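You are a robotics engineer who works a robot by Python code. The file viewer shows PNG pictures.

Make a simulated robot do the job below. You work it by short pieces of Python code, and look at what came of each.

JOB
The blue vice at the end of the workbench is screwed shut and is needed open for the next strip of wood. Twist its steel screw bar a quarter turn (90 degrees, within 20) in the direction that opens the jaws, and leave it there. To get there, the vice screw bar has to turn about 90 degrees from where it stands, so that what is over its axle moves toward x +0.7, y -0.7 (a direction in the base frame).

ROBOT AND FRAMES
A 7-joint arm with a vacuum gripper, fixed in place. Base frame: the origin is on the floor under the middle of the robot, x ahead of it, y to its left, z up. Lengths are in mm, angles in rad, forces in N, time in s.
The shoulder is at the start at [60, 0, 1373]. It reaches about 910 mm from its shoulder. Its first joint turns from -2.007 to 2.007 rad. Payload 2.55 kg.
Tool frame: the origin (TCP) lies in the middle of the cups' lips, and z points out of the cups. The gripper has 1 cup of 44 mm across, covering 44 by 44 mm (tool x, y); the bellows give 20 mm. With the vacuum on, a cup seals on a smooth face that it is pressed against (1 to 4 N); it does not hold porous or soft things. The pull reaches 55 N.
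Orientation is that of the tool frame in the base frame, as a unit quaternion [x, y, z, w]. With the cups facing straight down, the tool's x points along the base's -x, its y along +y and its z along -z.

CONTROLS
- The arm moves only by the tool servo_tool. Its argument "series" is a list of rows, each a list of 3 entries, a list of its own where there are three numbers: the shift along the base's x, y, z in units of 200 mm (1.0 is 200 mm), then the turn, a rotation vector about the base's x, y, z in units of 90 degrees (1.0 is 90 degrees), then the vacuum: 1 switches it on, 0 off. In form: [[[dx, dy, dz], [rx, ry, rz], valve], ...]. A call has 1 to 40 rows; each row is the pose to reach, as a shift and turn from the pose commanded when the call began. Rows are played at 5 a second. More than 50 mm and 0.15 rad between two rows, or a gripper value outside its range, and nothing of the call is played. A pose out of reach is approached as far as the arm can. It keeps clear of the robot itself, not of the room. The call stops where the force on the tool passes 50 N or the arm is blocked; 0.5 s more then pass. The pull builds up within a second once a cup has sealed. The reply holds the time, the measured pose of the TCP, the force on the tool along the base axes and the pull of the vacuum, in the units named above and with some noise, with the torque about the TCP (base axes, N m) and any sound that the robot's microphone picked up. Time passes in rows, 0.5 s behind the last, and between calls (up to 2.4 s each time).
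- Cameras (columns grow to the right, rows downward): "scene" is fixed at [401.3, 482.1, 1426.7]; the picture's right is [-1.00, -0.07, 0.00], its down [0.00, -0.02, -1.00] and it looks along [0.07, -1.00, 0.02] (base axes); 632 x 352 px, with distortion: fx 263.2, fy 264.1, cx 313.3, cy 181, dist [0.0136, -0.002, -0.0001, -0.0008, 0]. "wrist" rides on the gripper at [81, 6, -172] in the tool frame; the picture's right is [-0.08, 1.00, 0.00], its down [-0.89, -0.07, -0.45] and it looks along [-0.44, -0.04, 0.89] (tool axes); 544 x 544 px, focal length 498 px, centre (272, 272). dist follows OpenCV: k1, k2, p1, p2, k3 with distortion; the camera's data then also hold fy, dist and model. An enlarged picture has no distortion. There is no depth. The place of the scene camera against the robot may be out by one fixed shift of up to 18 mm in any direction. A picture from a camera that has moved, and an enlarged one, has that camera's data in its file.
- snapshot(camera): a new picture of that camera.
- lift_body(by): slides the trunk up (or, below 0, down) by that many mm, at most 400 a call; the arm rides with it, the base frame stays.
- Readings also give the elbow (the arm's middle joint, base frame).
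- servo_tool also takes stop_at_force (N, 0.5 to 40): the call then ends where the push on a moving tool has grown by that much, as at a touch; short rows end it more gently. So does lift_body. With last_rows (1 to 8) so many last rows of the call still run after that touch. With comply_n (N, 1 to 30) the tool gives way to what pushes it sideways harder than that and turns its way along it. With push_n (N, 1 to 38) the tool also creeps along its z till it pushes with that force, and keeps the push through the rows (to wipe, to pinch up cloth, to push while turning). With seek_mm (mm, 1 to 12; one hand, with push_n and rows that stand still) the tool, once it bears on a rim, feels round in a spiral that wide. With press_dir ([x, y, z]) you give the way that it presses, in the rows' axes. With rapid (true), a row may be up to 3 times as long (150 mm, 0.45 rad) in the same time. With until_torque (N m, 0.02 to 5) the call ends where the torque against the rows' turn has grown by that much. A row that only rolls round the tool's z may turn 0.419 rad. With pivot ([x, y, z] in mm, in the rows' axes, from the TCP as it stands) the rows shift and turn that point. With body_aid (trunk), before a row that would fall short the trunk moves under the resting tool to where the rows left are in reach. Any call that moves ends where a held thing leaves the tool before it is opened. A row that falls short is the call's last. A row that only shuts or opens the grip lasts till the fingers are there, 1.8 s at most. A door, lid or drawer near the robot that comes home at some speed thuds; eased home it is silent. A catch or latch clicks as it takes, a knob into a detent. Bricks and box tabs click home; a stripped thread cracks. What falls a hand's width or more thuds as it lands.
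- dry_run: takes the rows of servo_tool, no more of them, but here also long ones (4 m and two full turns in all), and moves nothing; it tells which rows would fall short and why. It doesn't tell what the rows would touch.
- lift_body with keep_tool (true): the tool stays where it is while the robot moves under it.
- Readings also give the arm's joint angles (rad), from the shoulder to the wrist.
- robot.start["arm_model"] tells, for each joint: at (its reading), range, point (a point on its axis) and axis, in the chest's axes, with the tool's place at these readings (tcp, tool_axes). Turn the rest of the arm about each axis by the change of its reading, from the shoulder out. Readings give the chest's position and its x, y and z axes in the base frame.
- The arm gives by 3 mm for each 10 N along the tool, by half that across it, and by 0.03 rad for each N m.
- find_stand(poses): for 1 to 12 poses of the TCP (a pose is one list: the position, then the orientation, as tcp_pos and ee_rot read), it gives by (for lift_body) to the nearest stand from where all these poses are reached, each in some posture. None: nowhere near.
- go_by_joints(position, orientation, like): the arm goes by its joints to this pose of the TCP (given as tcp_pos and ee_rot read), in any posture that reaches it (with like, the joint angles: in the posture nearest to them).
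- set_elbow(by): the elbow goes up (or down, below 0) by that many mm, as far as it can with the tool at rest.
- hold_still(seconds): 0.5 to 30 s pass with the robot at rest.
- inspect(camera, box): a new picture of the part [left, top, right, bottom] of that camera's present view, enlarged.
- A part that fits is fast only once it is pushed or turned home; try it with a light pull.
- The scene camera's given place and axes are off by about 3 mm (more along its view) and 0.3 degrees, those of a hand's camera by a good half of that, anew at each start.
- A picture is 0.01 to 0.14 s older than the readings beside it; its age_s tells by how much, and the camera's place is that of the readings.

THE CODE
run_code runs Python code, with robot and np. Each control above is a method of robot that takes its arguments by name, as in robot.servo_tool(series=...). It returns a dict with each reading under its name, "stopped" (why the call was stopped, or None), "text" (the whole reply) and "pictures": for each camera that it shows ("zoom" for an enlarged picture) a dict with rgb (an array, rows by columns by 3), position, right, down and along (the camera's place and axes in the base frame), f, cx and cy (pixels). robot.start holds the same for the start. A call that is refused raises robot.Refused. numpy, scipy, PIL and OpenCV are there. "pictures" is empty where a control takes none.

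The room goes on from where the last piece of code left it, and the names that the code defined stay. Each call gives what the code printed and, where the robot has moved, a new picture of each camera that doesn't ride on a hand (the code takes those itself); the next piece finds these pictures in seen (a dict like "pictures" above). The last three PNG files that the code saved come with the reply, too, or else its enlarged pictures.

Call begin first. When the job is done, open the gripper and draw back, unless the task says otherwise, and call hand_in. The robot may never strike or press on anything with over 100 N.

Request:
begin()

```text
The code runs in /workdir/runs/start0.
time_s: 0.0
tcp_pos: [58.5, -392.7, 1139.8]
ee_rot: [-0.001, 1.0, 0.001, 0.001]
wrist_force: [-0.1, -0.3, -0.2]
ft_torque: [0.01, 0.0, 0.01]
pull: 0.1
joint angles: [1.573, 0.192, 0.496, 1.733, 0.0, 0.723, -1.573]
elbow: [60.8, -159.2, 1626.5]
trunk travel left (down, up): [-925.0, 65.0]
chest position: [-0.4, -0.9, 1372.9]
chest axes: [[1.0, 0.0004, 0.0007], [-0.0004, 1.0, 0.0004], [-0.0007, -0.0004, 1.0]]
at 0 s; pictures: scene
```

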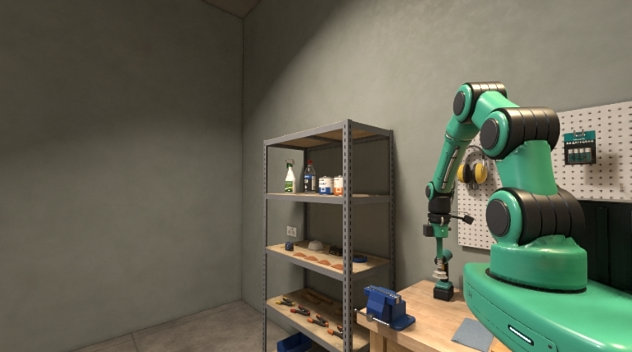

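```python
from PIL import Image
print({k:v for k,v in robot.start.items() if k not in ('pictures',)})
r=robot.inspect(camera='scene',box=[340,260,460,350])
Image.fromarray(r['pictures']['zoom']['rgb']).save('z.png')
r=robot.snapshot(camera='wrist')
p=r['pictures']['wrist']
print({k:v for k,v in p.items() if k!='rgb'})
Image.fromarray(p['rgb']).save('w.png')
```

```text
{'stopped': None, 'text': 'time_s: 0.0\ntcp_pos: [58.5, -392.7, 1139.8]\nee_rot: [-0.001, 1.0, 0.001, 0.001]\nwrist_force: [-0.1, -0.3, -0.2]\nft_torque: [0.01, 0.0, 0.01]\npull: 0.1\njoint angles: [1.573, 0.192, 0.496, 1.733, 0.0, 0.723, -1.573]\nelbow: [60.8, -159.2, 1626.5]\ntrunk travel left (down, up): [-925.0, 65.0]\nchest position: [-0.4, -0.9, 1372.9]\nchest axes: [[1.0, 0.0004, 0.0007], [-0.0004, 1.0, 0.0004], [-0.0007, -0.0004, 1.0]]', 'time_s': 0.0, 'tcp_pos': [58.5, -392.7, 1139.8], 'ee_rot': [-0.001, 1.0, 0.001, 0.001], 'wrist_force': [-0.1, -0.3, -0.2], 'ft_torque': [0.01, 0.0, 0.01], 'pull': 0.1, 'joint angles': [1.573, 0.192, 0.496, 1.733, 0.0, 0.723, -1.573], 'elbow': [60.8, -159.2, 1626.5], 'trunk travel left (down, up)': [-925.0, 65.0], 'chest position': [-0.4, -0.9, 1372.9], 'chest axes': [[1.0, 0.0004, 0.0007], [-0.0004, 1.0, 0.0004], [-0.0007, -0.0004, 1.0]], 'arm_model': {'at': [1.57167, 0.19129, 0.49498, 1.73294, 0.00017, 0.72239, -1.57237], 'range': [[-1.95477, 1.95477], [-0.31416, 2.70526], [-0.45379, 1.65806], [0.03491, 2.56563], [-2.86234, 2.86234], [-2.00713, 0.95993], [-3.00197, 3.00197]], 'point': [[60.9, 0.5, -99.8], [61.0, 0.5, 0.2], [61.1, -29.3, 154.2], [61.0, -156.3, 252.9], [60.9, -250.0, 200.7], [60.6, -392.3, 39.4], [60.6, -392.3, -30.6]], 'axis': [[-0.0007, -0.0004, -1.0], [1.0, -0.001, -0.0007], [1.0, -0.001, -0.0007], [1.0, -0.001, -0.0007], [-0.0012, -0.6615, -0.7499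], [1.0, -0.001, -0.0007], [-0.0007, -0.0004, -1.0]], 'slides': [False, False, False, False, False, False, False], 'tcp': [60.5, -392.4, -233.6], 'tool_axes': [[-1.0, -0.0005, 0.0007], [-0.0005, 1.0, -0.0004], [-0.0007, -0.0004, -1.0]]}}
{'position': array([ -23.1, -387.1, 1310.9]), 'right': array([ 0.0793,  0.9968, -0.001 ]), 'down': array([ 0.8919, -0.0706,  0.4467]), 'along': array([ 0.4451, -0.0363, -0.8947]), 'f': 498.0, 'cx': 272.0, 'cy': 272.0, 'age_s': 0.035}
at 0 s; pictures: z.png, w.png
```

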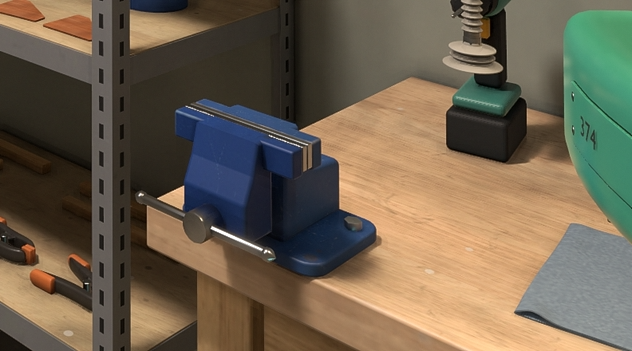

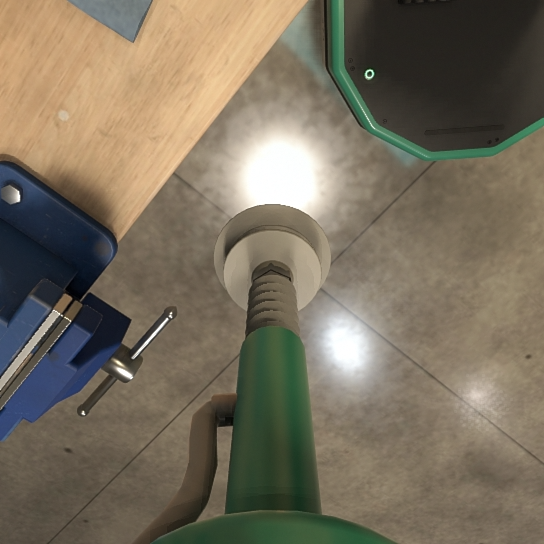

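```python
r=robot.inspect(camera='scene',box=[355,285,415,325])
zs=r['pictures']['zoom']
print({k:v for k,v in zs.items() if k!='rgb'}, zs['rgb'].shape)
Image.fromarray(zs['rgb']).save('z.png')
r=robot.inspect(camera='wrist',box=[50,285,200,435])
zw=r['pictures']['zoom']
print({k:v for k,v in zw.items() if k!='rgb'}, zw['rgb'].shape)
Image.fromarray(zw['rgb']).save('w.png')
```

```text
{'position': array([ 401.3,  482.1, 1426.7]), 'right': array([-0.9974, -0.072 ,  0.    ]), 'down': array([ 0.0015, -0.0207, -0.9998]), 'along': array([ 0.072 , -0.9972,  0.0208]), 'f': 2327.1, 'cx': -316.4, 'cy': -913.5, 'age_s': 0.051} (351, 632, 3)
{'position': array([ -23.1, -387.1, 1310.9]), 'right': array([ 0.0793,  0.9968, -0.001 ]), 'down': array([ 0.8919, -0.0706,  0.4467]), 'along': array([ 0.4451, -0.0363, -0.8947]), 'f': 1805.9, 'cx': 805.1, 'cy': -47.1, 'age_s': 0.035} (544, 544, 3)
at 0 s; pictures: z.png, w.png
```

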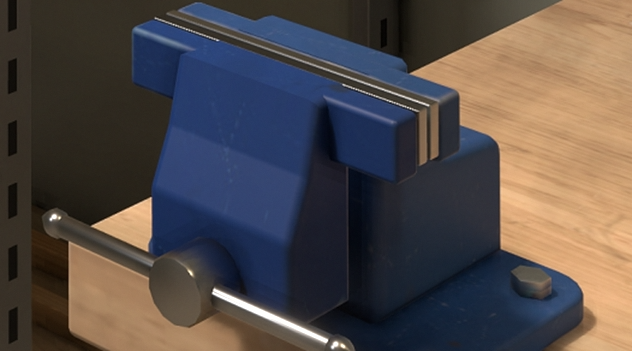

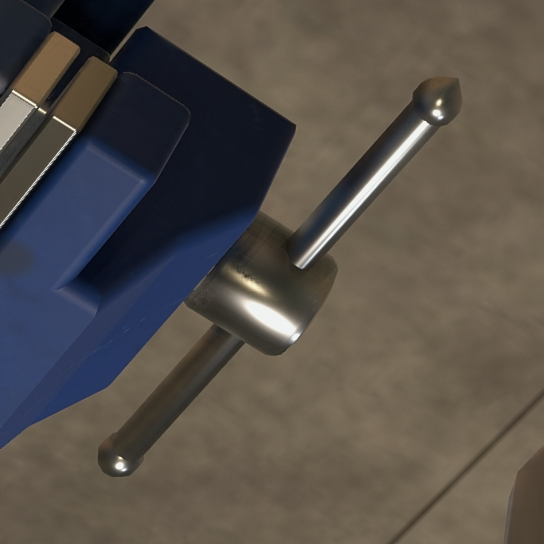

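```python
def ray(p,u,v):
    d=p['along']+(u-p['cx'])/p['f']*p['right']+(v-p['cy'])/p['f']*p['down']
    return np.array(p['position'],float), d/np.linalg.norm(d)
def tri(rays):
    A=np.zeros((3,3));b=np.zeros(3)
    for o,d in rays:
        M=np.eye(3)-np.outer(d,d);A+=M;b+=M@o
    x=np.linalg.solve(A,b)
    return x,[float(np.linalg.norm((np.eye(3)-np.outer(d,d))@(x-o))) for o,d in rays]
def proj(p,X):
    d=np.array(X)-p['position'];z=d@p['along']
    return np.array([p['cx']+p['f']*(d@p['right'])/z,p['cy']+p['f']*(d@p['down'])/z])
np.set_printoptions(precision=3,suppress=True)
print(tri([ray(zs,56,223),ray(zw,121,455)]))
print(tri([ray(zs,339,351),ray(zw,437,101)]))
print(tri([ray(zs,192,283),ray(zw,272,288)]))
```

```text
(array([ 308.094, -603.649,  927.621]), [1.0060823859803596, 1.006082385980288])
(array([ 202.154, -497.228,  928.334]), [1.2942571300958958, 1.294257130095911])
(array([ 254.385, -549.517,  928.808]), [0.9077087821308247, 0.907708782130798])
at 0 s; pictures: none, as the robot has not moved
```

```python
r=robot.inspect(camera='scene',box=[370,185,520,300])
zg=r['pictures']['zoom']
print({k:v for k,v in zg.items() if k!='rgb'}, zg['rgb'].shape)
Image.fromarray(zg['rgb']).save('z.png')
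r=robot.inspect(camera='scene',box=[240,200,500,352])
zg2=r['pictures']['zoom']
Image.fromarray(zg2['rgb']).save('z2.png')
for h in [0,20,40,60,80,100,150,200,263]:
    print(h,proj(zg,[58.5,-392.7,1139.8+h]))
```

```text
{'position': array([ 401.3,  482.1, 1426.7]), 'right': array([-0.997, -0.072,  0.   ]), 'down': array([ 0.002, -0.021, -1.   ]), 'along': array([ 0.072, -0.997,  0.021]), 'f': 808.9, 'cx': -87.0, 'cy': -12.4, 'age_s': 0.051} (351, 632, 3)
0 [302.115 280.173]
20 [301.923 260.821]
40 [301.731 241.488]
60 [301.539 222.175]
80 [301.348 202.88 ]
100 [301.156 183.605]
150 [300.678 135.499]
200 [300.202  87.511]
263 [299.603  27.215]
at 0 s; pictures: z.png, z2.png
```

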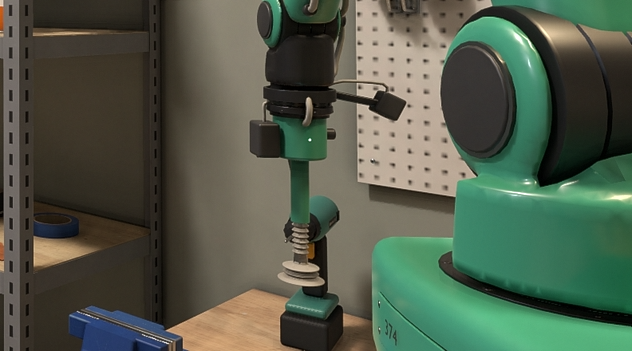

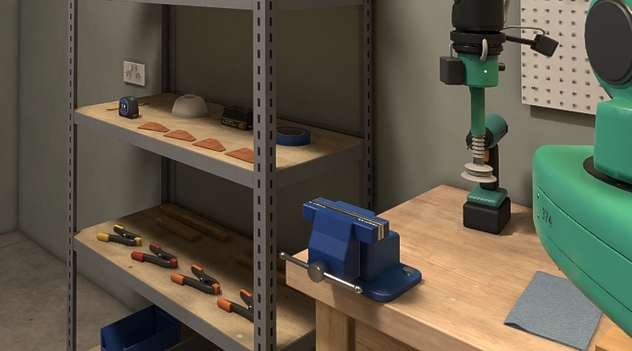

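```python
from scipy.spatial.transform import Rotation as R
Z=np.array([0,0,1.]);n=np.array([1,1,0])/2**.5;t=np.array([1,-1,0])/2**.5
cmd={'p':np.array(robot.start['tcp_pos']),'R':R.from_quat(robot.start['ee_rot'])}
last=robot.start
def rows_to(p,Rt,step=35,astep=0.12,p0=None,R0=None):
    p0=cmd['p'] if p0 is None else p0; R0=cmd['R'] if R0 is None else R0
    dp=np.array(p)-p0; rv=(Rt*R0.inv()).as_rotvec()
    N=int(max(1,np.ceil(np.linalg.norm(dp)/step),np.ceil(np.linalg.norm(rv)/astep)))
    return [[list(dp*k/N/200),list(rv*k/N/(np.pi/2)),0] for k in range(1,N+1)]
def show(r):
    print({k:r[k] for k in ['stopped','time_s','tcp_pos','ee_rot','wrist_force','ft_torque','joint angles','elbow'] if k in r})
def move(p,Rt,step=35,astep=0.12,**kw):
    global last
    r=robot.servo_tool(series=rows_to(p,Rt,step,astep),**kw)
    last=r
    if r['stopped']:
        cmd['p']=np.array(r['tcp_pos']);cmd['R']=R.from_quat(r['ee_rot'])
        print(r['text'])
    else:
        cmd['p']=np.array(p,float);cmd['R']=Rt
        show(r)
    return r
def frame(x,z):
    z=np.array(z,float);z/=np.linalg.norm(z);x=np.array(x,float);x=x-z*(x@z);x/=np.linalg.norm(x)
    return R.from_matrix(np.c_[x,np.cross(z,x),z])
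def snap(name='w.png'):
    p=robot.snapshot(camera='wrist')['pictures']['wrist'];Image.fromarray(p['rgb']).save(name);return p
def zoom(cam,box,name):
    p=robot.inspect(camera=cam,box=[int(b) for b in box])['pictures']['zoom'];Image.fromarray(p['rgb']).save(name);return p
Rt=frame(-t,-Z)
print(robot.dry_run(series=rows_to([170,-460,1160],Rt))['text'])
move([170,-460,1160],Rt)
w1=snap()
```

```text
every row is in reach
{'stopped': None, 'time_s': 2.4, 'tcp_pos': [171.2, -460.9, 1159.3], 'ee_rot': [0.385, 0.923, 0.002, -0.001], 'wrist_force': [0.0, -0.3, -0.5], 'ft_torque': [-0.01, -0.05, 0.0], 'joint angles': [1.333, 0.424, 0.382, 1.426, -0.002, 0.913, -0.541], 'elbow': [107.3, -197.6, 1598.4]}
at 2 s; pictures: scene, w.png
```

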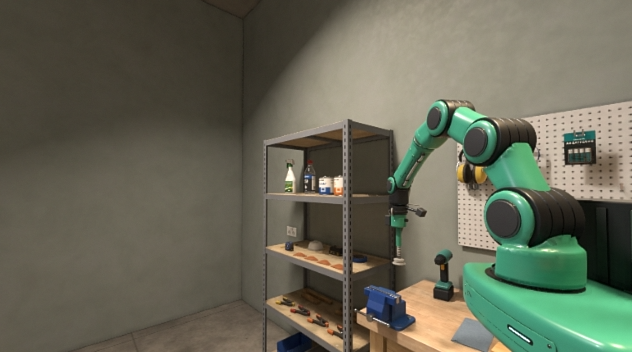

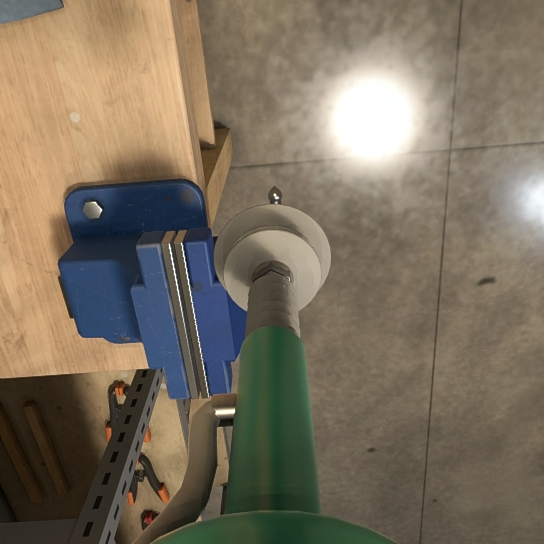

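```python
def hline(o,d): return o[:2],d[:2]/np.linalg.norm(d[:2])
def x2(a,b):
    s=np.linalg.solve(np.c_[a[1],-b[1]],b[0]-a[0]);return a[0]+s[0]*a[1]
for uv in [(146,380),(95,535)]:
    P=x2(hline(*ray(w1,*uv)),hline(*ray(zg2,265,250)))
    print(P, (P-[255,-550.4])@t[:2],(P-[255,-550.4])@n[:2])
H=np.array([255,-550.4,928.2])
print(proj(w1,H-75*t))
p=H+70*n+[0,0,190]
Rt=frame(-t,-Z)
move(p-60*t+[0,0,20],Rt)
w2=snap()
```

```text
[ 316.917 -995.474] 358.49649903527506 -270.93307745026607
[ 317.652 -982.592] 349.9077311558432 -261.30389390372886
[273.083 196.496]
{'stopped': None, 'time_s': 3.5, 'tcp_pos': [265.1, -458.6, 1137.4], 'ee_rot': [0.385, 0.923, 0.001, -0.002], 'wrist_force': [-0.4, -0.5, -0.4], 'ft_torque': [-0.02, -0.03, 0.03], 'joint angles': [1.15, 0.553, 0.361, 1.307, -0.003, 0.925, -0.36], 'elbow': [154.3, -208.1, 1572.1]}
at 3 s; pictures: scene, w.png
```

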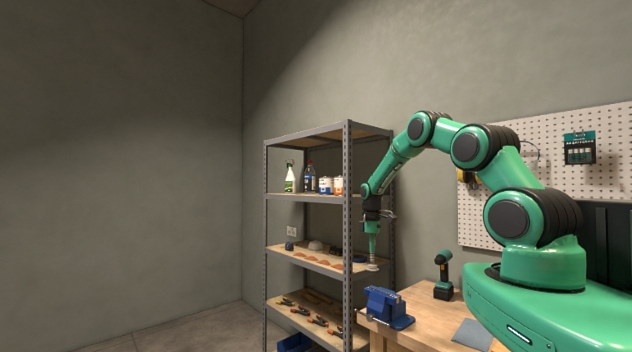

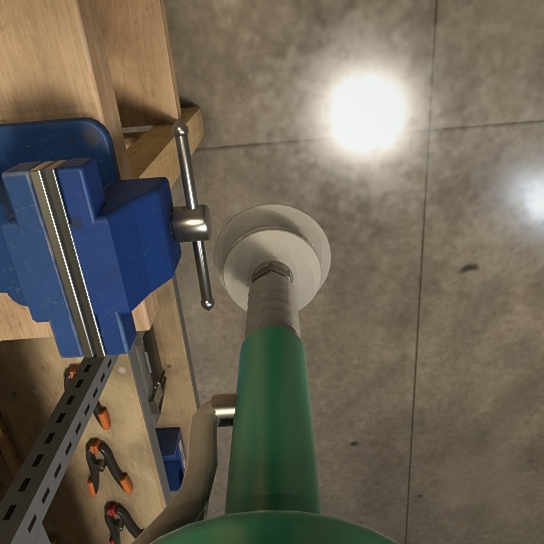

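```python
z2=zoom('wrist',[80,110,290,320],'w.png')
for X in [H-75*t,H,H+75*t]: print(proj(z2,X))
print(x2(hline(*ray(w1,146,380)),hline(*ray(w2,96,365))))
```

```text
[254.124  59.091]
[293.617 300.335]
[327.215 505.567]
[ 313.833 -986.228]
at 3 s; pictures: w.png
```

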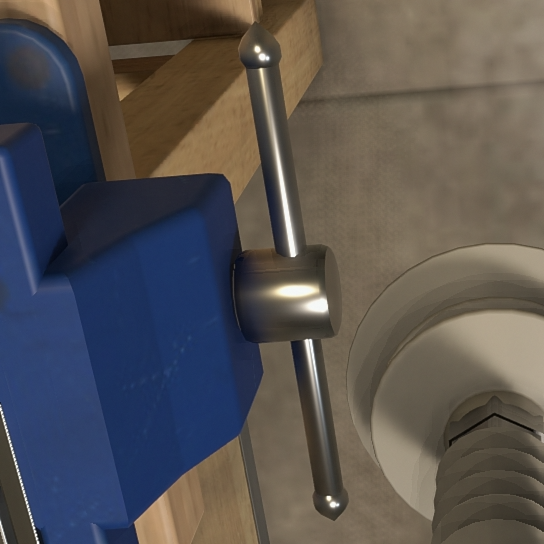

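```python
def loc(X): X=np.array(X)-H; return np.array([X@t,X@n,X[2]])
B0,e=tri([ray(zw,437,101),ray(z2,260,50)]);print(B0,e,loc(B0))
A0,e=tri([ray(zw,121,455),ray(z2,331,501)]);print(A0,e,loc(A0))
B0,e=tri([ray(zw,437,101),ray(z2,260,50),ray(zs,339,351)]);print(B0,e,loc(B0))
A0,e=tri([ray(zw,121,455),ray(z2,331,501),ray(zs,56,223)]);print(A0,e,loc(A0))
# jaw's lower front corner, near side
X,e=tri([ray(zw,296,126),ray(z2,229,182)]);print('low front corner',e,loc(X))
X,e=tri([ray(zs,290,246),ray(z2,205,208)]);print('front kink near',e,loc(X))
X,e=tri([ray(zs,153,190),ray(z2,242,432)]);print('front kink far',e,loc(X))
X,e=tri([ray(zs,134,27),ray(w2,131,352)]);print('top far',e,loc(X))
X,e=tri([ray(zs,396,121),ray(w2,84,166)]);print('top near',e,loc(X))
d=(B0-z2['position'])@z2['along'];print('ball dia',42*d/z2['f'],'bar dia',28*d/z2['f'])
d=(H-z2['position'])@z2['along'];print('hub dia',95*d/z2['f'])
```

```text
[ 201.633 -495.722  926.732] [1.1701086878737192, 1.170108687873726] [-76.399   0.927  -1.468]
[ 308.684 -603.441  925.263] [0.653398336920045, 0.6533983369198535] [75.465  0.455 -2.937]
[ 201.955 -495.62   928.905] [1.5414208763407071, 1.617804307902421, 1.8154730831297248] [-76.244   1.227   0.705]
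[ 308.007 -602.576  927.801] [1.0890469624107402, 1.0895273528867164, 1.333928950524052] [74.376  0.588 -0.399]
low front corner [0.5658962055870893, 0.5658962055871682] [-33.653 -19.087 -20.942]
front kink near [0.028879233610475563, 0.02887923361055166] [-39.436 -15.654  26.061]
front kink far [0.5802730379759693, 0.580273037976015] [ 33.668 -17.653  24.016]
top far [0.6746700465430544, 0.6746700465429647] [ 64.766 -44.11   81.097]
top near [0.5031758420232292, 0.5031758420232179] [-73.644 -43.769  81.851]
ball dia 12.171693747782628 bar dia 8.114462498521751
hub dia 30.044850968992243
at 3 s; pictures: none, as the robot has not moved
```

```python
H=(A0+B0)/2; H[2]=927.5; print(H)
def W(tt,nn,zz): return H+tt*t+nn*n+zz*Z
Rv=frame(-t,-Z)
print(robot.dry_run(series=rows_to(W(84,4,150),Rv,step=400)+rows_to(W(84,4,10),Rv,step=400)+rows_to(W(66,4,-55),Rv,step=400))['text'])
move(W(84,15,150),Rv)
move(W(84,4,40),Rv,step=20,stop_at_force=5)
w3=snap()
zz=zoom('scene',[335,250,425,335],'z.png')
```

```text
[ 254.981 -549.098  927.5  ]
would fall short: row 1, 2, 3 (row 1: joint 6 at its end (1 is at the shoulder); short by 120.0 mm and 0.0 rad; no clear posture reaches the last pose from here; it does with the tool turned by [-0.367, -0.367, 0.0] rad about the base axes; with body_aid the robot looks for a place from which the rows are in reach)
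{'stopped': None, 'time_s': 4.7, 'tcp_pos': [282.7, -502.5, 1117.9], 'ee_rot': [0.385, 0.923, 0.002, -0.001], 'wrist_force': [0.3, 0.6, 0.0], 'ft_torque': [0.03, 0.0, 0.01], 'joint angles': [1.152, 0.799, 0.288, 1.089, 0.0, 0.969, -0.361], 'elbow': [167.9, -246.6, 1542.2]}
{'stopped': None, 'time_s': 9.8, 'tcp_pos': [275.7, -508.6, 1007.8], 'ee_rot': [0.385, 0.923, 0.002, -0.002], 'wrist_force': [0.5, 0.3, 0.0], 'ft_torque': [-0.01, -0.04, 0.01], 'joint angles': [1.171, 1.038, 0.316, 0.963, 0.0, 0.827, -0.379], 'elbow': [177.1, -273.9, 1470.0]}
at 10 s; pictures: scene, w.png, z.png
```

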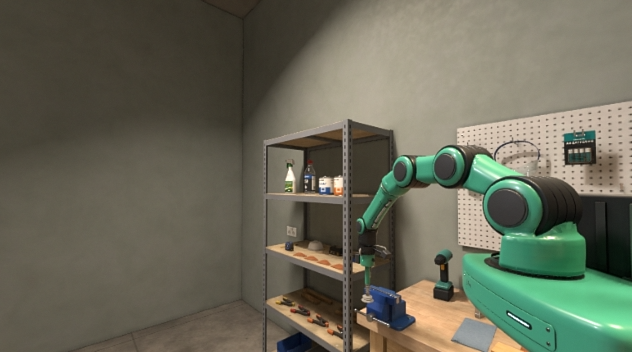

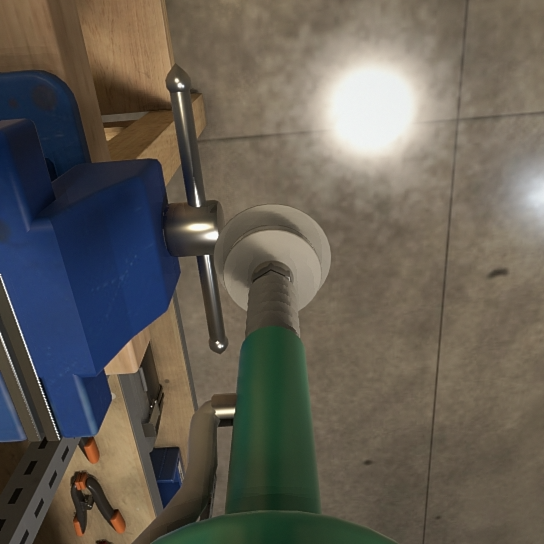

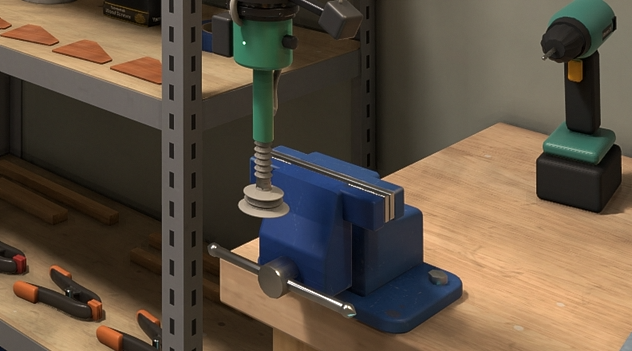

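```python
def sync():
    r=robot.hold_still(seconds=0.5)
    cmd['p']=np.array(r['tcp_pos']);cmd['R']=R.from_quat(r['ee_rot']);return r
sync()
def loc(X): X=np.array(X)-H; return np.array([X@t,X@n,X@Z])
rad=np.radians
def rowsP(poses):
    return [[list((np.array(p)-cmd['p'])/200),list((Rt*cmd['R'].inv()).as_rotvec()/(np.pi/2)),0] for p,Rt in poses]
def pose1(th,phi=18,al=10,rho=60,gap=0):
    th=rad(th);z=-Z+np.tan(rad(phi))*t-np.tan(rad(al))*n
    Rt=frame(n-0.5*t,z)
    e=-t-np.tan(rad(phi))*Z;e/=np.linalg.norm(e)
    d=np.cos(th)*t-np.sin(th)*Z;u=-np.sin(th)*t-np.cos(th)*Z
    return H+rho*d-(4.1+gap)*u-22*e,Rt
def pose2(th,up=0,yaw=20,gap=0,off=4,xd=None):
    th=rad(th);z=np.cos(rad(up))*(np.cos(rad(yaw))*t-np.sin(rad(yaw))*n)+np.sin(rad(up))*Z
    Rt=frame(Z if xd is None else xd,z);zz_=Rt.apply([0,0,1])
    b=H+75.3*(-np.cos(th)*t+np.sin(th)*Z)
    side=np.cross(Z,zz_);side/=np.linalg.norm(side)
    return b-(6.1+gap)*zz_+off*side,Rt
for phi in [12,15,18,22]:
    ps=[pose1(0,phi,gap=75),pose1(0,phi,gap=30)]+[pose1(a,phi) for a in [0,15,30,45,55]]
    print(phi,robot.dry_run(series=rowsP(ps))['text'])
for up in [0,15]:
  for xd in [Z,n,n+Z]:
    ps=[(W(-60,80,100),pose1(0)[1]),pose2(45,up,gap=40,xd=xd)]+[pose2(a,up,xd=xd) for a in [45,60,75,90]]
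    print(up,xd,robot.dry_run(series=rowsP(ps))['text'])
```

```text
12 every row is in reach
15 every row is in reach
18 every row is in reach
22 every row is in reach
0 [0. 0. 1.] would fall short: row 2, 3, 4, 5, 6 (row 2: joint 6 at its end (1 is at the shoulder); short by 41.0 mm and 1.92 rad; the last pose is in reach with the trunk moved by -400.0 mm; with body_aid the robot looks for a place from which the rows are in reach)
0 [0.707 0.707 0.   ] every row is in reach
0 [0.707 0.707 1.   ] every row is in reach
15 [0. 0. 1.] would fall short: row 2, 3, 4, 5, 6 (row 2: joint 6 at its end (1 is at the shoulder); short by 52.0 mm and 2.199 rad; the last pose is in reach with the trunk moved by -500.0 mm; with body_aid the robot looks for a place from which the rows are in reach)
15 [0.707 0.707 0.   ] every row is in reach
15 [0.707 0.707 1.   ] every row is in reach
at 10 s; pictures: scene
```

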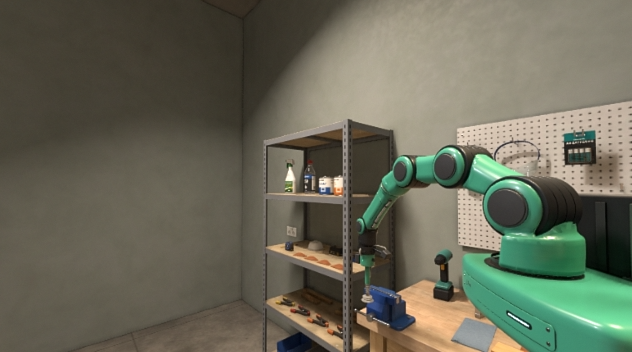

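```python
p,Rt=pose1(0,15,gap=70)
move(p+10*n,Rt,step=20,astep=0.1)
print(loc(last['tcp_pos']),loc(p))
if np.linalg.norm(np.array(last['tcp_pos'])-p-10*n)<5:
    move(*pose1(0,15,gap=20),step=15,stop_at_force=4)
    print(loc(last['tcp_pos']),loc(cmd['p']))
w4=snap()
zz=zoom('scene',[335,255,425,335],'z.png')
print(proj(w4,W(75,0,0)),proj(w4,W(-75,0,0)))
```

```text
{'stopped': None, 'time_s': 13.3, 'tcp_pos': [319.1, -600.2, 1007.7], 'ee_rot': [0.809, 0.567, -0.063, 0.141], 'wrist_force': [-0.1, 0.5, 0.6], 'ft_torque': [0.01, 0.01, 0.01], 'joint angles': [1.131, 1.155, 0.288, 0.806, -0.136, 0.593, 0.887], 'elbow': [189.9, -275.1, 1439.1]}
[81.473  9.204 80.2  ] [81.25  -0.    79.794]
{'stopped': None, 'time_s': 16.0, 'tcp_pos': [312.6, -607.9, 957.9], 'ee_rot': [0.808, 0.568, -0.063, 0.141], 'wrist_force': [-0.2, 0.1, -0.2], 'ft_torque': [0.02, -0.02, 0.03], 'joint angles': [1.147, 1.33, 0.248, 0.688, -0.131, 0.578, 0.867], 'elbow': [186.4, -282.4, 1388.7]}
[82.322 -0.837 30.4  ] [81.25  -0.    29.794]
[245.422 213.09 ] [-207.547  107.113]
at 16 s; pictures: scene, w.png, z.png
```

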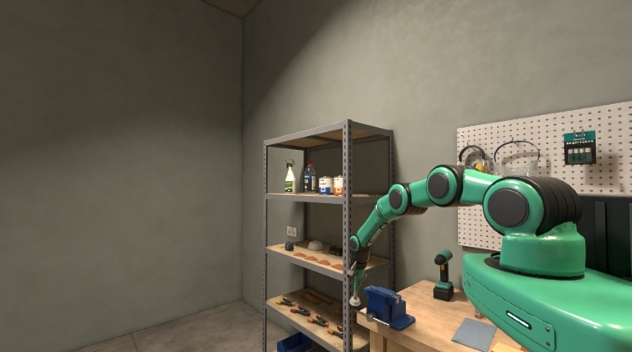

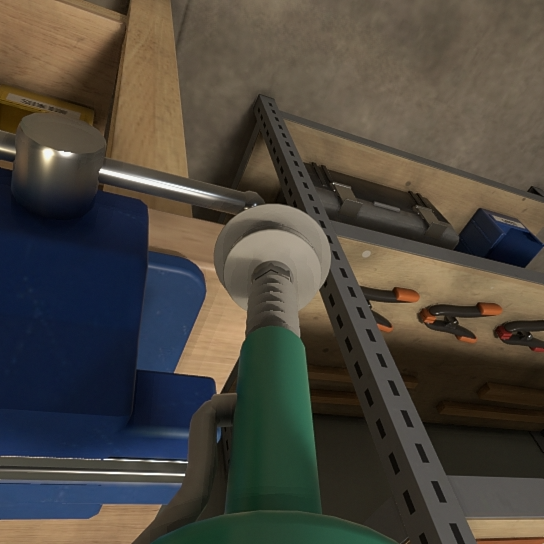

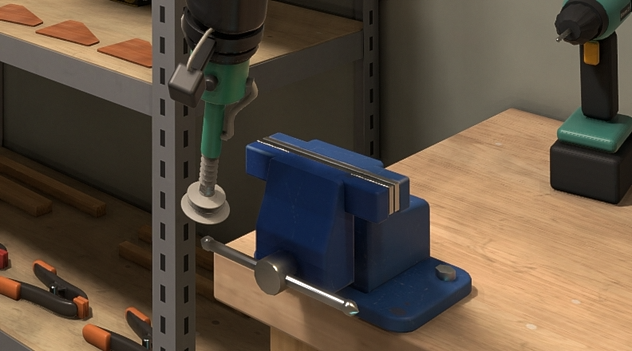

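```python
r=move(*pose1(0,15,gap=-8),step=2,stop_at_force=3)
print(loc(last['tcp_pos']))
r=robot.hold_still(seconds=0.5);show(r)
w4=snap()
zz=zoom('scene',[345,285,405,335],'z.png')
```

```text
{'stopped': None, 'time_s': 19.9, 'tcp_pos': [312.5, -607.5, 931.1], 'ee_rot': [0.808, 0.568, -0.064, 0.14], 'wrist_force': [1.1, 0.4, 0.4], 'ft_torque': [0.04, 0.03, 0.01], 'joint angles': [1.148, 1.435, 0.215, 0.614, -0.129, 0.579, 0.864], 'elbow': [187.4, -279.7, 1363.0]}
[81.968 -0.625  3.6  ]
{'stopped': None, 'time_s': 20.5, 'tcp_pos': [312.5, -607.6, 931.1], 'ee_rot': [0.808, 0.568, -0.064, 0.14], 'wrist_force': [1.1, 0.4, -0.2], 'ft_torque': [-0.01, 0.01, -0.02], 'joint angles': [1.15, 1.436, 0.215, 0.614, -0.129, 0.579, 0.864], 'elbow': [187.4, -279.7, 1363.0]}
at 20 s; pictures: scene, w.png, z.png
```

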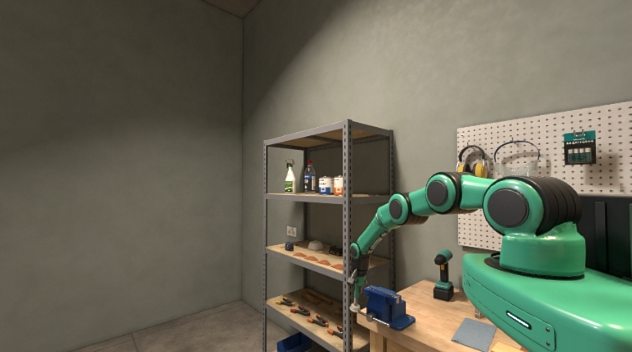

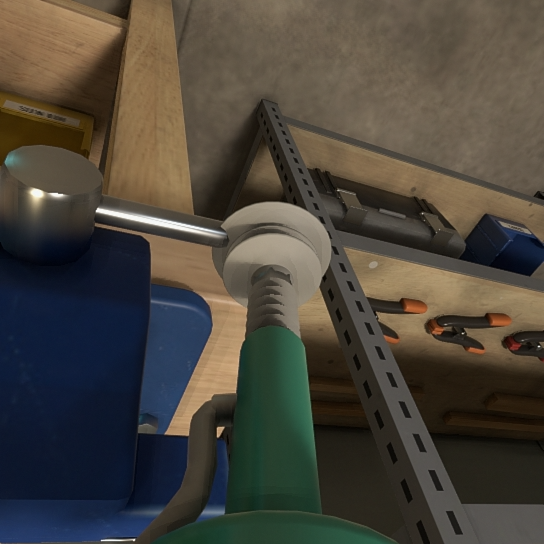

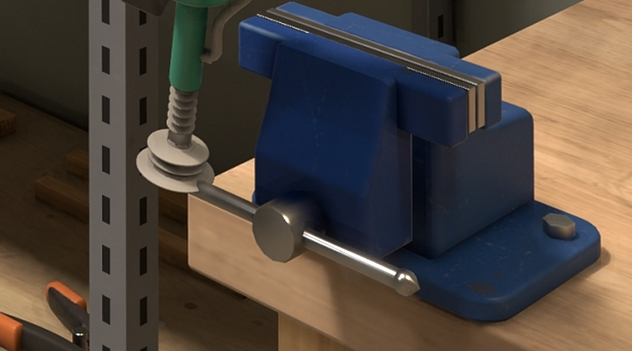

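```python
zw5=zoom('wrist',[180,170,360,350],'w0.png')
Rt1=pose1(0,15)[1];z1=Rt1.apply([0,0,1])
def ballA(th): th=rad(th);return H+75.3*(np.cos(th)*t-np.sin(th)*Z)
move(cmd['p']+16*Z,Rt1,step=5)
corr=-0.7*t+1.0*n
move(ballA(0)-16*z1+corr,Rt1,step=5,stop_at_force=3)
for d in [8,4,0,-4]:
    r=move(ballA(0)-d*z1+corr,Rt1,step=2,stop_at_force=4)
    print(d,loc(last['tcp_pos']))
    if r['stopped']:break
w4=snap()
zz=zoom('scene',[345,285,405,335],'z.png')
```

```text
{'stopped': None, 'time_s': 21.6, 'tcp_pos': [312.1, -608.4, 947.2], 'ee_rot': [0.808, 0.568, -0.063, 0.141], 'wrist_force': [-0.2, 1.0, 0.0], 'ft_torque': [0.0, 0.0, 0.0], 'joint angles': [1.148, 1.37, 0.237, 0.658, -0.129, 0.574, 0.864], 'elbow': [187.4, -283.3, 1382.9]}
{'stopped': None, 'time_s': 22.7, 'tcp_pos': [306.9, -598.1, 943.4], 'ee_rot': [0.808, 0.568, -0.063, 0.141], 'wrist_force': [0.1, -1.0, -0.3], 'ft_torque': [-0.06, 0.0, -0.01], 'joint angles': [1.15, 1.306, 0.29, 0.726, -0.141, 0.52, 0.878], 'elbow': [186.6, -280.6, 1394.0]}
{'stopped': None, 'time_s': 23.9, 'tcp_pos': [307.4, -599.8, 935.0], 'ee_rot': [0.808, 0.568, -0.064, 0.14], 'wrist_force': [0.3, 0.2, 0.5], 'ft_torque': [-0.02, 0.02, 0.01], 'joint angles': [1.15, 1.351, 0.269, 0.689, -0.138, 0.534, 0.873], 'elbow': [183.7, -283.7, 1381.2]}
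8 [72.917  1.214  7.5  ]
{'stopped': None, 'time_s': 24.7, 'tcp_pos': [306.7, -600.3, 930.9], 'ee_rot': [0.808, 0.568, -0.064, 0.14], 'wrist_force': [0.0, 0.5, 0.2], 'ft_torque': [0.0, 0.0, -0.02], 'joint angles': [1.152, 1.375, 0.257, 0.67, -0.136, 0.541, 0.869], 'elbow': [186.6, -280.5, 1375.8]}
4 [72.776  0.365  3.4  ]
{'stopped': None, 'time_s': 25.6, 'tcp_pos': [307.9, -602.9, 929.7], 'ee_rot': [0.808, 0.568, -0.064, 0.14], 'wrist_force': [0.9, -0.4, 1.5], 'ft_torque': [0.02, -0.04, -0.04], 'joint angles': [1.152, 1.398, 0.246, 0.653, -0.134, 0.546, 0.867], 'elbow': [186.9, -283.1, 1371.4]}
0 [75.463 -0.625  2.2  ]
{'stopped': None, 'time_s': 26.7, 'tcp_pos': [307.9, -603.8, 924.4], 'ee_rot': [0.808, 0.568, -0.064, 0.14], 'wrist_force': [0.2, 1.8, 0.1], 'ft_torque': [-0.03, 0.01, -0.02], 'joint angles': [1.152, 1.419, 0.237, 0.635, -0.133, 0.552, 0.867], 'elbow': [184.5, -281.8, 1367.8]}
-4 [76.099 -1.261 -3.1  ]
at 27 s; pictures: scene, w0.png, w.png, z.png
```

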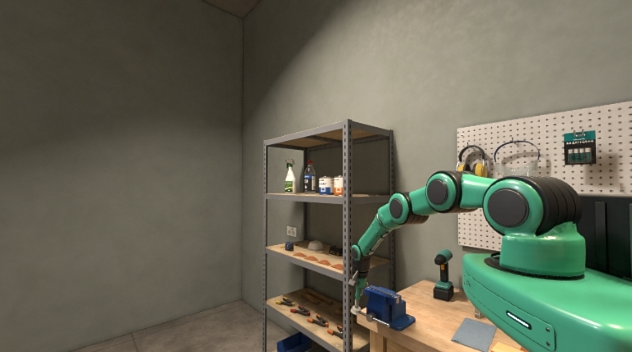

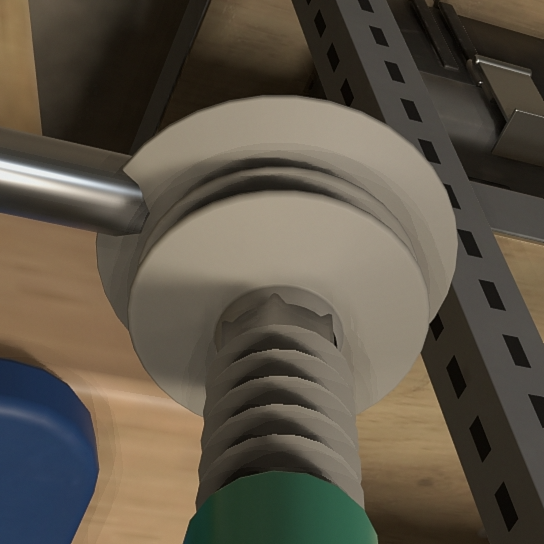

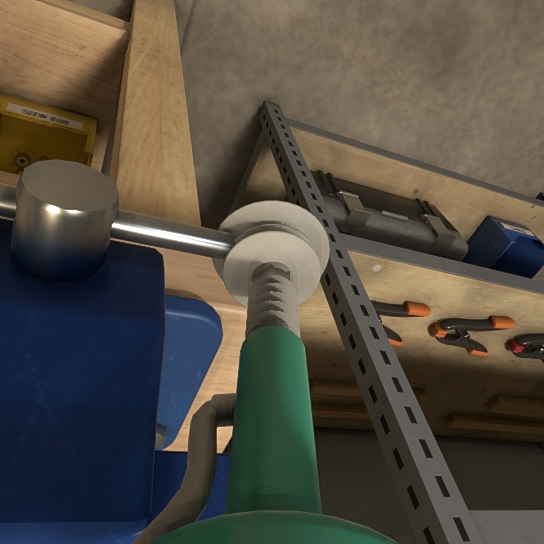

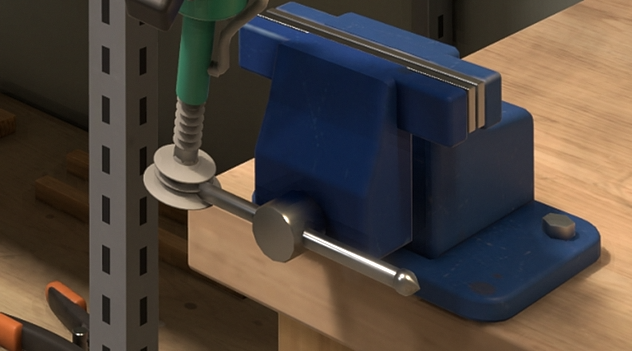

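```python
def F(r): f=np.array(r['wrist_force']);return np.array([f@t,f@n,f[2]])
for d in [-8,-12,-16,-20]:
    p=ballA(0)-d*z1+corr
    if d<-12: p=ballA(0)+12*z1+corr+(d+12)*Z
    r=move(p,Rt1,step=2,stop_at_force=10)
    print(d,loc(last['tcp_pos']),F(r))
    if r['stopped']:break
w4=snap()
zz=zoom('scene',[345,285,405,335],'z.png')
```

```text
{'stopped': None, 'time_s': 27.4, 'tcp_pos': [307.2, -603.8, 920.9], 'ee_rot': [0.808, 0.569, -0.063, 0.141], 'wrist_force': [-0.1, 1.4, 1.2], 'ft_torque': [0.01, 0.01, -0.04], 'joint angles': [1.152, 1.442, 0.225, 0.618, -0.133, 0.557, 0.866], 'elbow': [183.4, -283.5, 1360.5]}
-8 [75.604 -1.756 -6.6  ] [-1.061  0.919  1.2  ]
{'stopped': None, 'time_s': 28.2, 'tcp_pos': [307.9, -606.4, 917.7], 'ee_rot': [0.808, 0.568, -0.064, 0.14], 'wrist_force': [2.3, 1.1, 2.3], 'ft_torque': [0.0, 0.04, -0.04], 'joint angles': [1.154, 1.464, 0.213, 0.599, -0.131, 0.565, 0.862], 'elbow': [186.0, -284.8, 1356.1]}
-12 [77.938 -3.1   -9.8  ] [0.849 2.404 2.3  ]
{'stopped': None, 'time_s': 29.0, 'tcp_pos': [307.4, -606.1, 913.0], 'ee_rot': [0.808, 0.568, -0.064, 0.14], 'wrist_force': [2.4, 1.7, 1.7], 'ft_torque': [0.02, 0.01, -0.02], 'joint angles': [1.154, 1.491, 0.201, 0.581, -0.129, 0.572, 0.86], 'elbow': [185.5, -278.2, 1350.0]}
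-16 [ 77.372  -3.241 -14.5  ] [0.495 2.899 1.7  ]
{'stopped': None, 'time_s': 29.9, 'tcp_pos': [307.7, -605.4, 908.9], 'ee_rot': [0.808, 0.568, -0.064, 0.14], 'wrist_force': [2.0, 0.4, 2.0], 'ft_torque': [0.01, 0.04, -0.08], 'joint angles': [1.154, 1.508, 0.194, 0.569, -0.129, 0.574, 0.86], 'elbow': [186.3, -283.7, 1343.4]}
-20 [ 77.089  -2.534 -18.6  ] [1.131 1.697 2.   ]
at 30 s; pictures: scene, w.png, z.png
```

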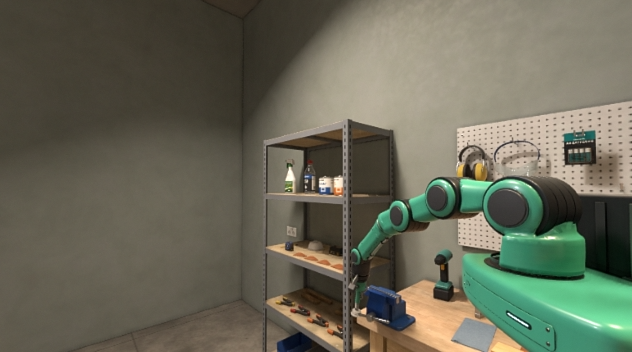

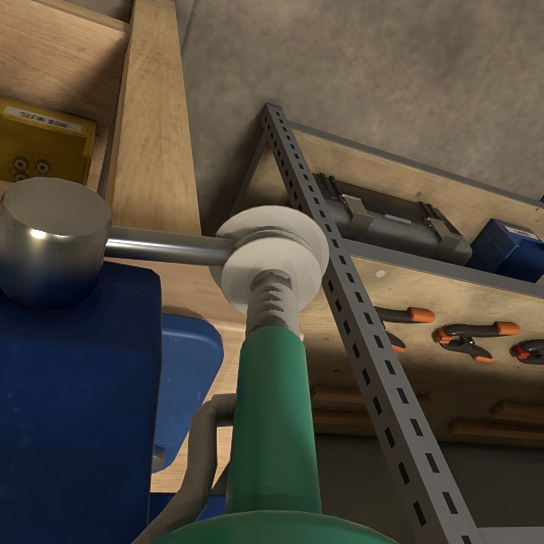

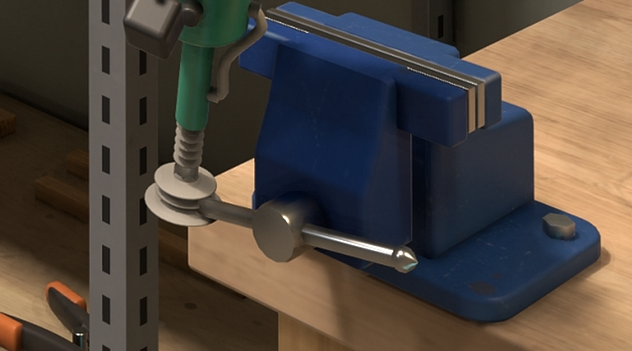

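```python
def ballB(th): th=rad(th);return H-75.3*(np.cos(th)*t-np.sin(th)*Z)
def ang(p,uv,fn=ballB):
    ths=np.arange(-30,140,0.25);e=[np.linalg.norm(proj(p,fn(a))-uv) for a in ths];i=int(np.argmin(e));return ths[i],e[i]
print('start',ang(zz,(406,283)),'now',ang(zz,(404,260)))
def path(poses,**kw):
    global last
    r=robot.servo_tool(series=rowsP(poses),**kw);last=r
    if r['stopped'] or np.linalg.norm(np.array(r['tcp_pos'])-poses[-1][0])>6:
        cmd['p']=np.array(r['tcp_pos']);cmd['R']=R.from_quat(r['ee_rot']);print(r['text'])
    else:
        cmd['p']=np.array(poses[-1][0]);cmd['R']=poses[-1][1];show(r)
    print(loc(r['tcp_pos']),F(r));return r
corr=-1.0*t+2.0*n
path([(ballA(a)+7*z1+corr,Rt1) for a in np.arange(12,30.1,2)],stop_at_force=10)
w4=snap()
zz=zoom('scene',[345,285,405,335],'z.png')
```

```text
start (np.float64(1.5), np.float64(2.4585877895875803)) now (np.float64(10.0), np.float64(2.4111379870112675))
{'stopped': None, 'time_s': 32.4, 'tcp_pos': [301.5, -596.9, 882.6], 'ee_rot': [0.808, 0.568, -0.063, 0.14], 'wrist_force': [0.5, -1.0, 1.6], 'ft_torque': [0.04, -0.02, -0.02], 'joint angles': [1.157, 1.541, 0.213, 0.565, -0.136, 0.525, 0.864], 'elbow': [182.1, -279.5, 1334.2]}
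[ 66.695  -0.908 -44.9  ] [ 1.061 -0.354  1.6  ]
at 32 s; pictures: scene, w.png, z.png
```

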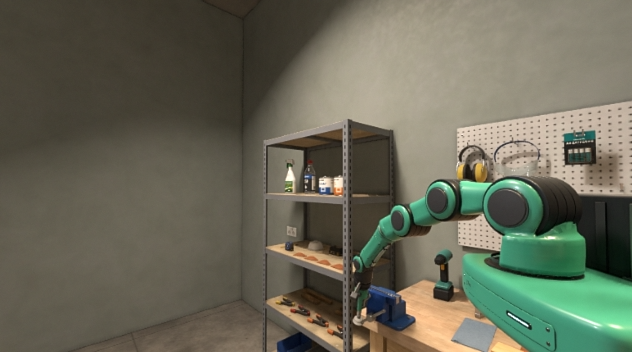

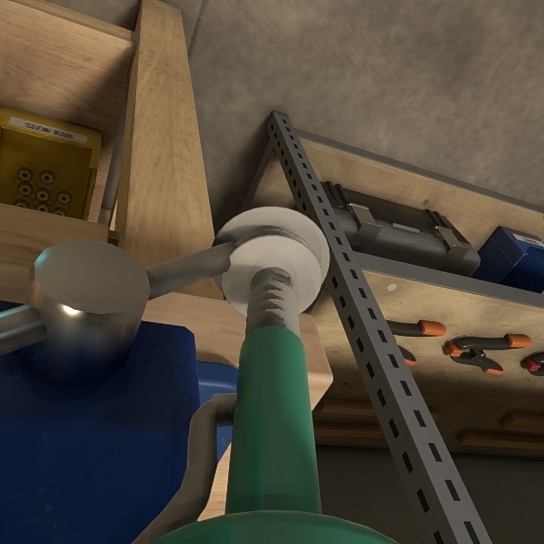

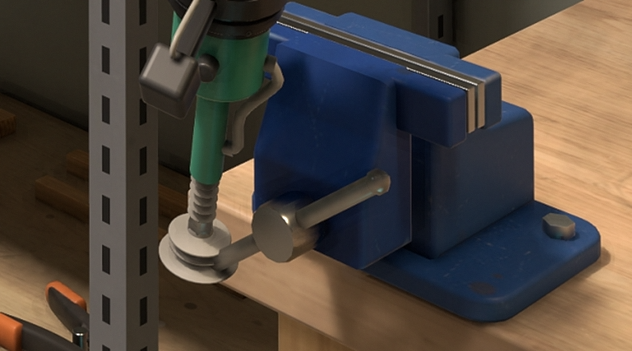

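```python
print('now',ang(zz,(378,182)))
def pose3(th,gap,phi=5,al=32,rho=64):
    th=rad(th);z=-Z+np.tan(rad(phi))*t-np.tan(rad(al))*n
    Rt=frame(n-0.6*t,z);z=Rt.apply([0,0,1])
    d=np.cos(th)*t-np.sin(th)*Z;u=-np.sin(th)*t-np.cos(th)*Z
    return H+rho*d-gap*u+9*z+corr,Rt
for phi in [0,5,10,15]:
    ps=[(cmd['p']+30*Z+8*t,Rt1),pose3(36,38,phi)]+[pose3(a,18,phi) for a in [36,50,70,90,100]]+[pose3(90,45,phi)]
    print(phi,robot.dry_run(series=rowsP(ps))['text'])
print([loc(pose3(a,18)[0]) for a in (36,60,90)])
```

```text
now (np.float64(39.0), np.float64(2.065193180324588))
0 would fall short: row 2, 3, 4, 5, 8 (row 2: joint 6 at its end (1 is at the shoulder); short by 2.0 mm and 0.192 rad; the last pose is in reach with the trunk moved by -50.0 mm; with body_aid the robot looks for a place from which the rows are in reach)
5 would fall short: row 3, 4, 8 (row 3: the arm would meet the robot's body; short by 20.0 mm and 0.0 rad; the last pose is in reach with the trunk moved by -150.0 mm; with body_aid the robot looks for a place from which the rows are in reach)
10 every row is in reach
15 every row is in reach
[array([ 62.023,  -2.756, -30.667]), array([ 47.254,  -2.756, -54.037]), array([ 17.666,  -2.756, -71.612])]
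at 32 s; pictures: scene
```

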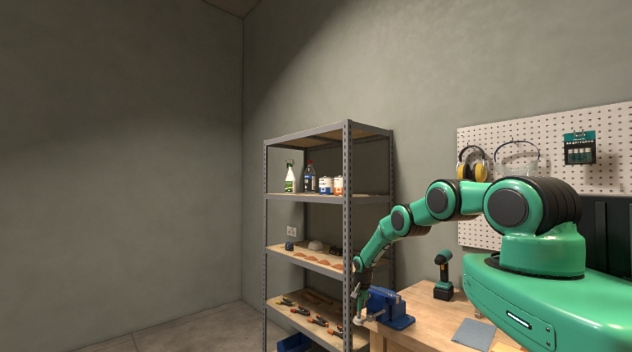

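```python
move(cmd['p']+26*Z+10*t,Rt1,step=6,stop_at_force=6)
p,Rt=pose3(38,36,12)
print(loc(p), robot.dry_run(series=rows_to(p,Rt,10,0.05))['text'])
move(p,Rt,step=8,astep=0.05,stop_at_force=6)
print(loc(last['tcp_pos']))
print(robot.dry_run(series=rowsP([pose3(38,g,12) for g in (30,24,18)]+[pose3(a,18,12) for a in range(40,100,3)]))['text'])
w4=snap()
zz=zoom('scene',[340,275,410,340],'z.png')
```

```text
{'stopped': None, 'time_s': 34.0, 'tcp_pos': [308.4, -604.6, 909.2], 'ee_rot': [0.809, 0.568, -0.063, 0.14], 'wrist_force': [1.4, 1.2, -0.6], 'ft_torque': [-0.03, -0.03, -0.02], 'joint angles': [1.152, 1.484, 0.211, 0.59, -0.133, 0.555, 0.867], 'elbow': [188.3, -279.8, 1352.7]}
[ 73.193  -2.694 -18.545] every row is in reach
{'stopped': None, 'time_s': 36.3, 'tcp_pos': [304.3, -602.5, 910.2], 'ee_rot': [0.742, 0.605, -0.264, 0.119], 'wrist_force': [3.1, 1.6, -0.8], 'ft_torque': [-0.04, -0.01, -0.04], 'joint angles': [0.984, 1.559, 0.276, 0.454, -0.824, 0.714, 1.393], 'elbow': [226.7, -251.4, 1319.0]}
[ 72.635  -2.888 -17.3  ]
every row is in reach
at 36 s; pictures: scene, w.png, z.png
```

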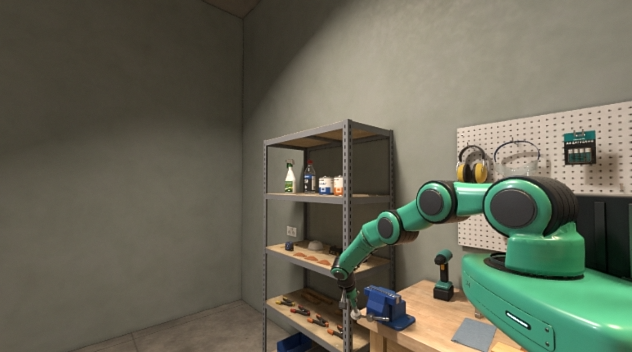

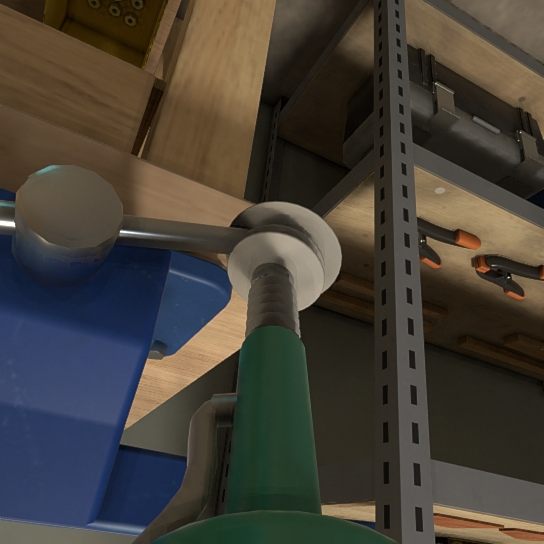

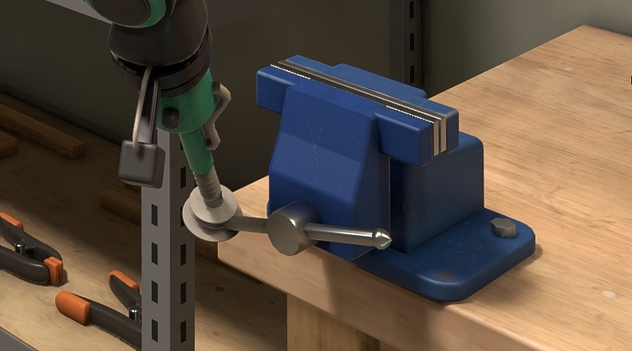

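```python
print('now',ang(zz,(381,239)))
r=robot.hold_still(seconds=1.5);print(r['text']);print(F(r))
zw5=zoom('wrist',[180,170,360,350],'w0.png')
zz5=zoom('scene',[345,300,385,330],'z.png')
```

```text
now (np.float64(17.0), np.float64(1.6312064855941344))
time_s: 37.8
tcp_pos: [304.3, -602.4, 910.2]
ee_rot: [0.742, 0.605, -0.263, 0.12]
wrist_force: [2.5, 1.3, -0.9]
mean force: [2.91, 1.15, -1.29]
ft_torque: [0.01, -0.05, -0.02]
pull: 0.1
joint angles: [0.984, 1.559, 0.276, 0.454, -0.824, 0.714, 1.393]
elbow: [226.7, -251.4, 1319.0]
trunk travel left (down, up): [-944.0, 46.0]
chest position: [1.2, -2.1, 1392.5]
chest axes: [[1.0, 0.0, -0.0011], [0.0, 1.0, 0.001], [0.0011, -0.001, 1.0]]
[ 0.849  2.687 -0.9  ]
at 38 s; pictures: scene, w0.png, z.png
```

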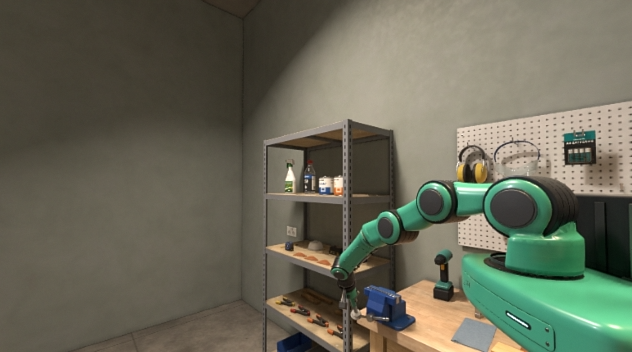

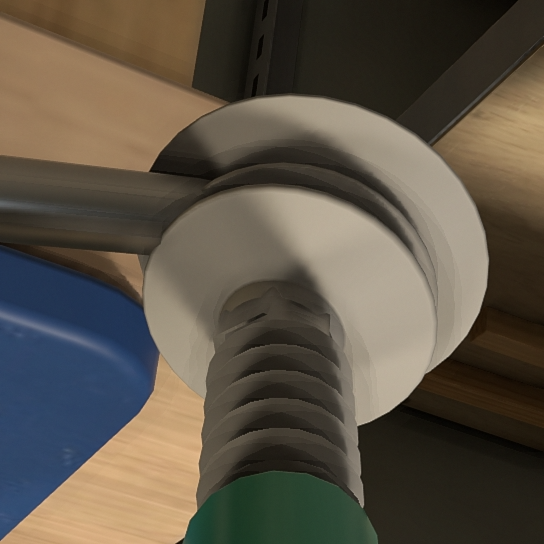

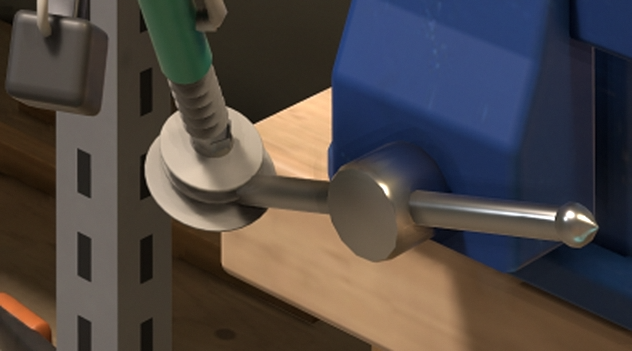

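```python
d16=np.cos(rad(16))*t-np.sin(rad(16))*Z
p0=cmd['p'].copy();Rk=cmd['R']
for s in [10,20,30,42]:
    r=move(p0+s*d16+2*n,Rk,step=2.5,stop_at_force=8)
    print(s,loc(r['tcp_pos']),F(r))
    if r['stopped']:break
w4=snap()
zz=zoom('scene',[340,275,410,340],'z.png')
```

```text
{'stopped': None, 'time_s': 39.3, 'tcp_pos': [311.5, -608.2, 905.5], 'ee_rot': [0.742, 0.605, -0.263, 0.118], 'wrist_force': [-1.7, 2.4, -0.2], 'ft_torque': [-0.02, 0.01, 0.0], 'joint angles': [0.979, 1.665, 0.175, 0.394, -0.777, 0.756, 1.335], 'elbow': [225.7, -246.9, 1299.6]}
10 [ 81.756  -1.827 -22.   ] [-2.899  0.495 -0.2  ]
{'stopped': None, 'time_s': 41.3, 'tcp_pos': [318.8, -614.7, 903.3], 'ee_rot': [0.742, 0.605, -0.264, 0.119], 'wrist_force': [1.0, 1.8, 1.5], 'ft_torque': [-0.02, -0.02, -0.05], 'joint angles': [0.976, 1.855, -0.024, 0.311, -0.714, 0.824, 1.25], 'elbow': [224.0, -242.5, 1273.2]}
20 [ 91.514  -1.261 -24.2  ] [-0.566  1.98   1.5  ]
{'stopped': None, 'time_s': 41.9, 'tcp_pos': [318.7, -614.6, 903.2], 'ee_rot': [0.742, 0.605, -0.263, 0.118], 'wrist_force': [1.4, 0.7, 0.7], 'ft_torque': [0.01, 0.02, -0.05], 'joint angles': [0.976, 1.855, -0.024, 0.311, -0.716, 0.824, 1.25], 'elbow': [224.0, -242.5, 1273.2]}
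30 [ 91.373  -1.261 -24.3  ] [0.495 1.485 0.7  ]
{'stopped': None, 'time_s': 42.5, 'tcp_pos': [318.7, -614.6, 903.2], 'ee_rot': [0.742, 0.605, -0.263, 0.118], 'wrist_force': [1.2, 0.4, 0.1], 'ft_torque': [-0.01, 0.0, -0.03], 'joint angles': [0.976, 1.855, -0.024, 0.311, -0.716, 0.824, 1.25], 'elbow': [224.0, -242.5, 1273.2]}
42 [ 91.373  -1.261 -24.3  ] [0.566 1.131 0.1  ]
at 42 s; pictures: scene, w.png, z.png
```

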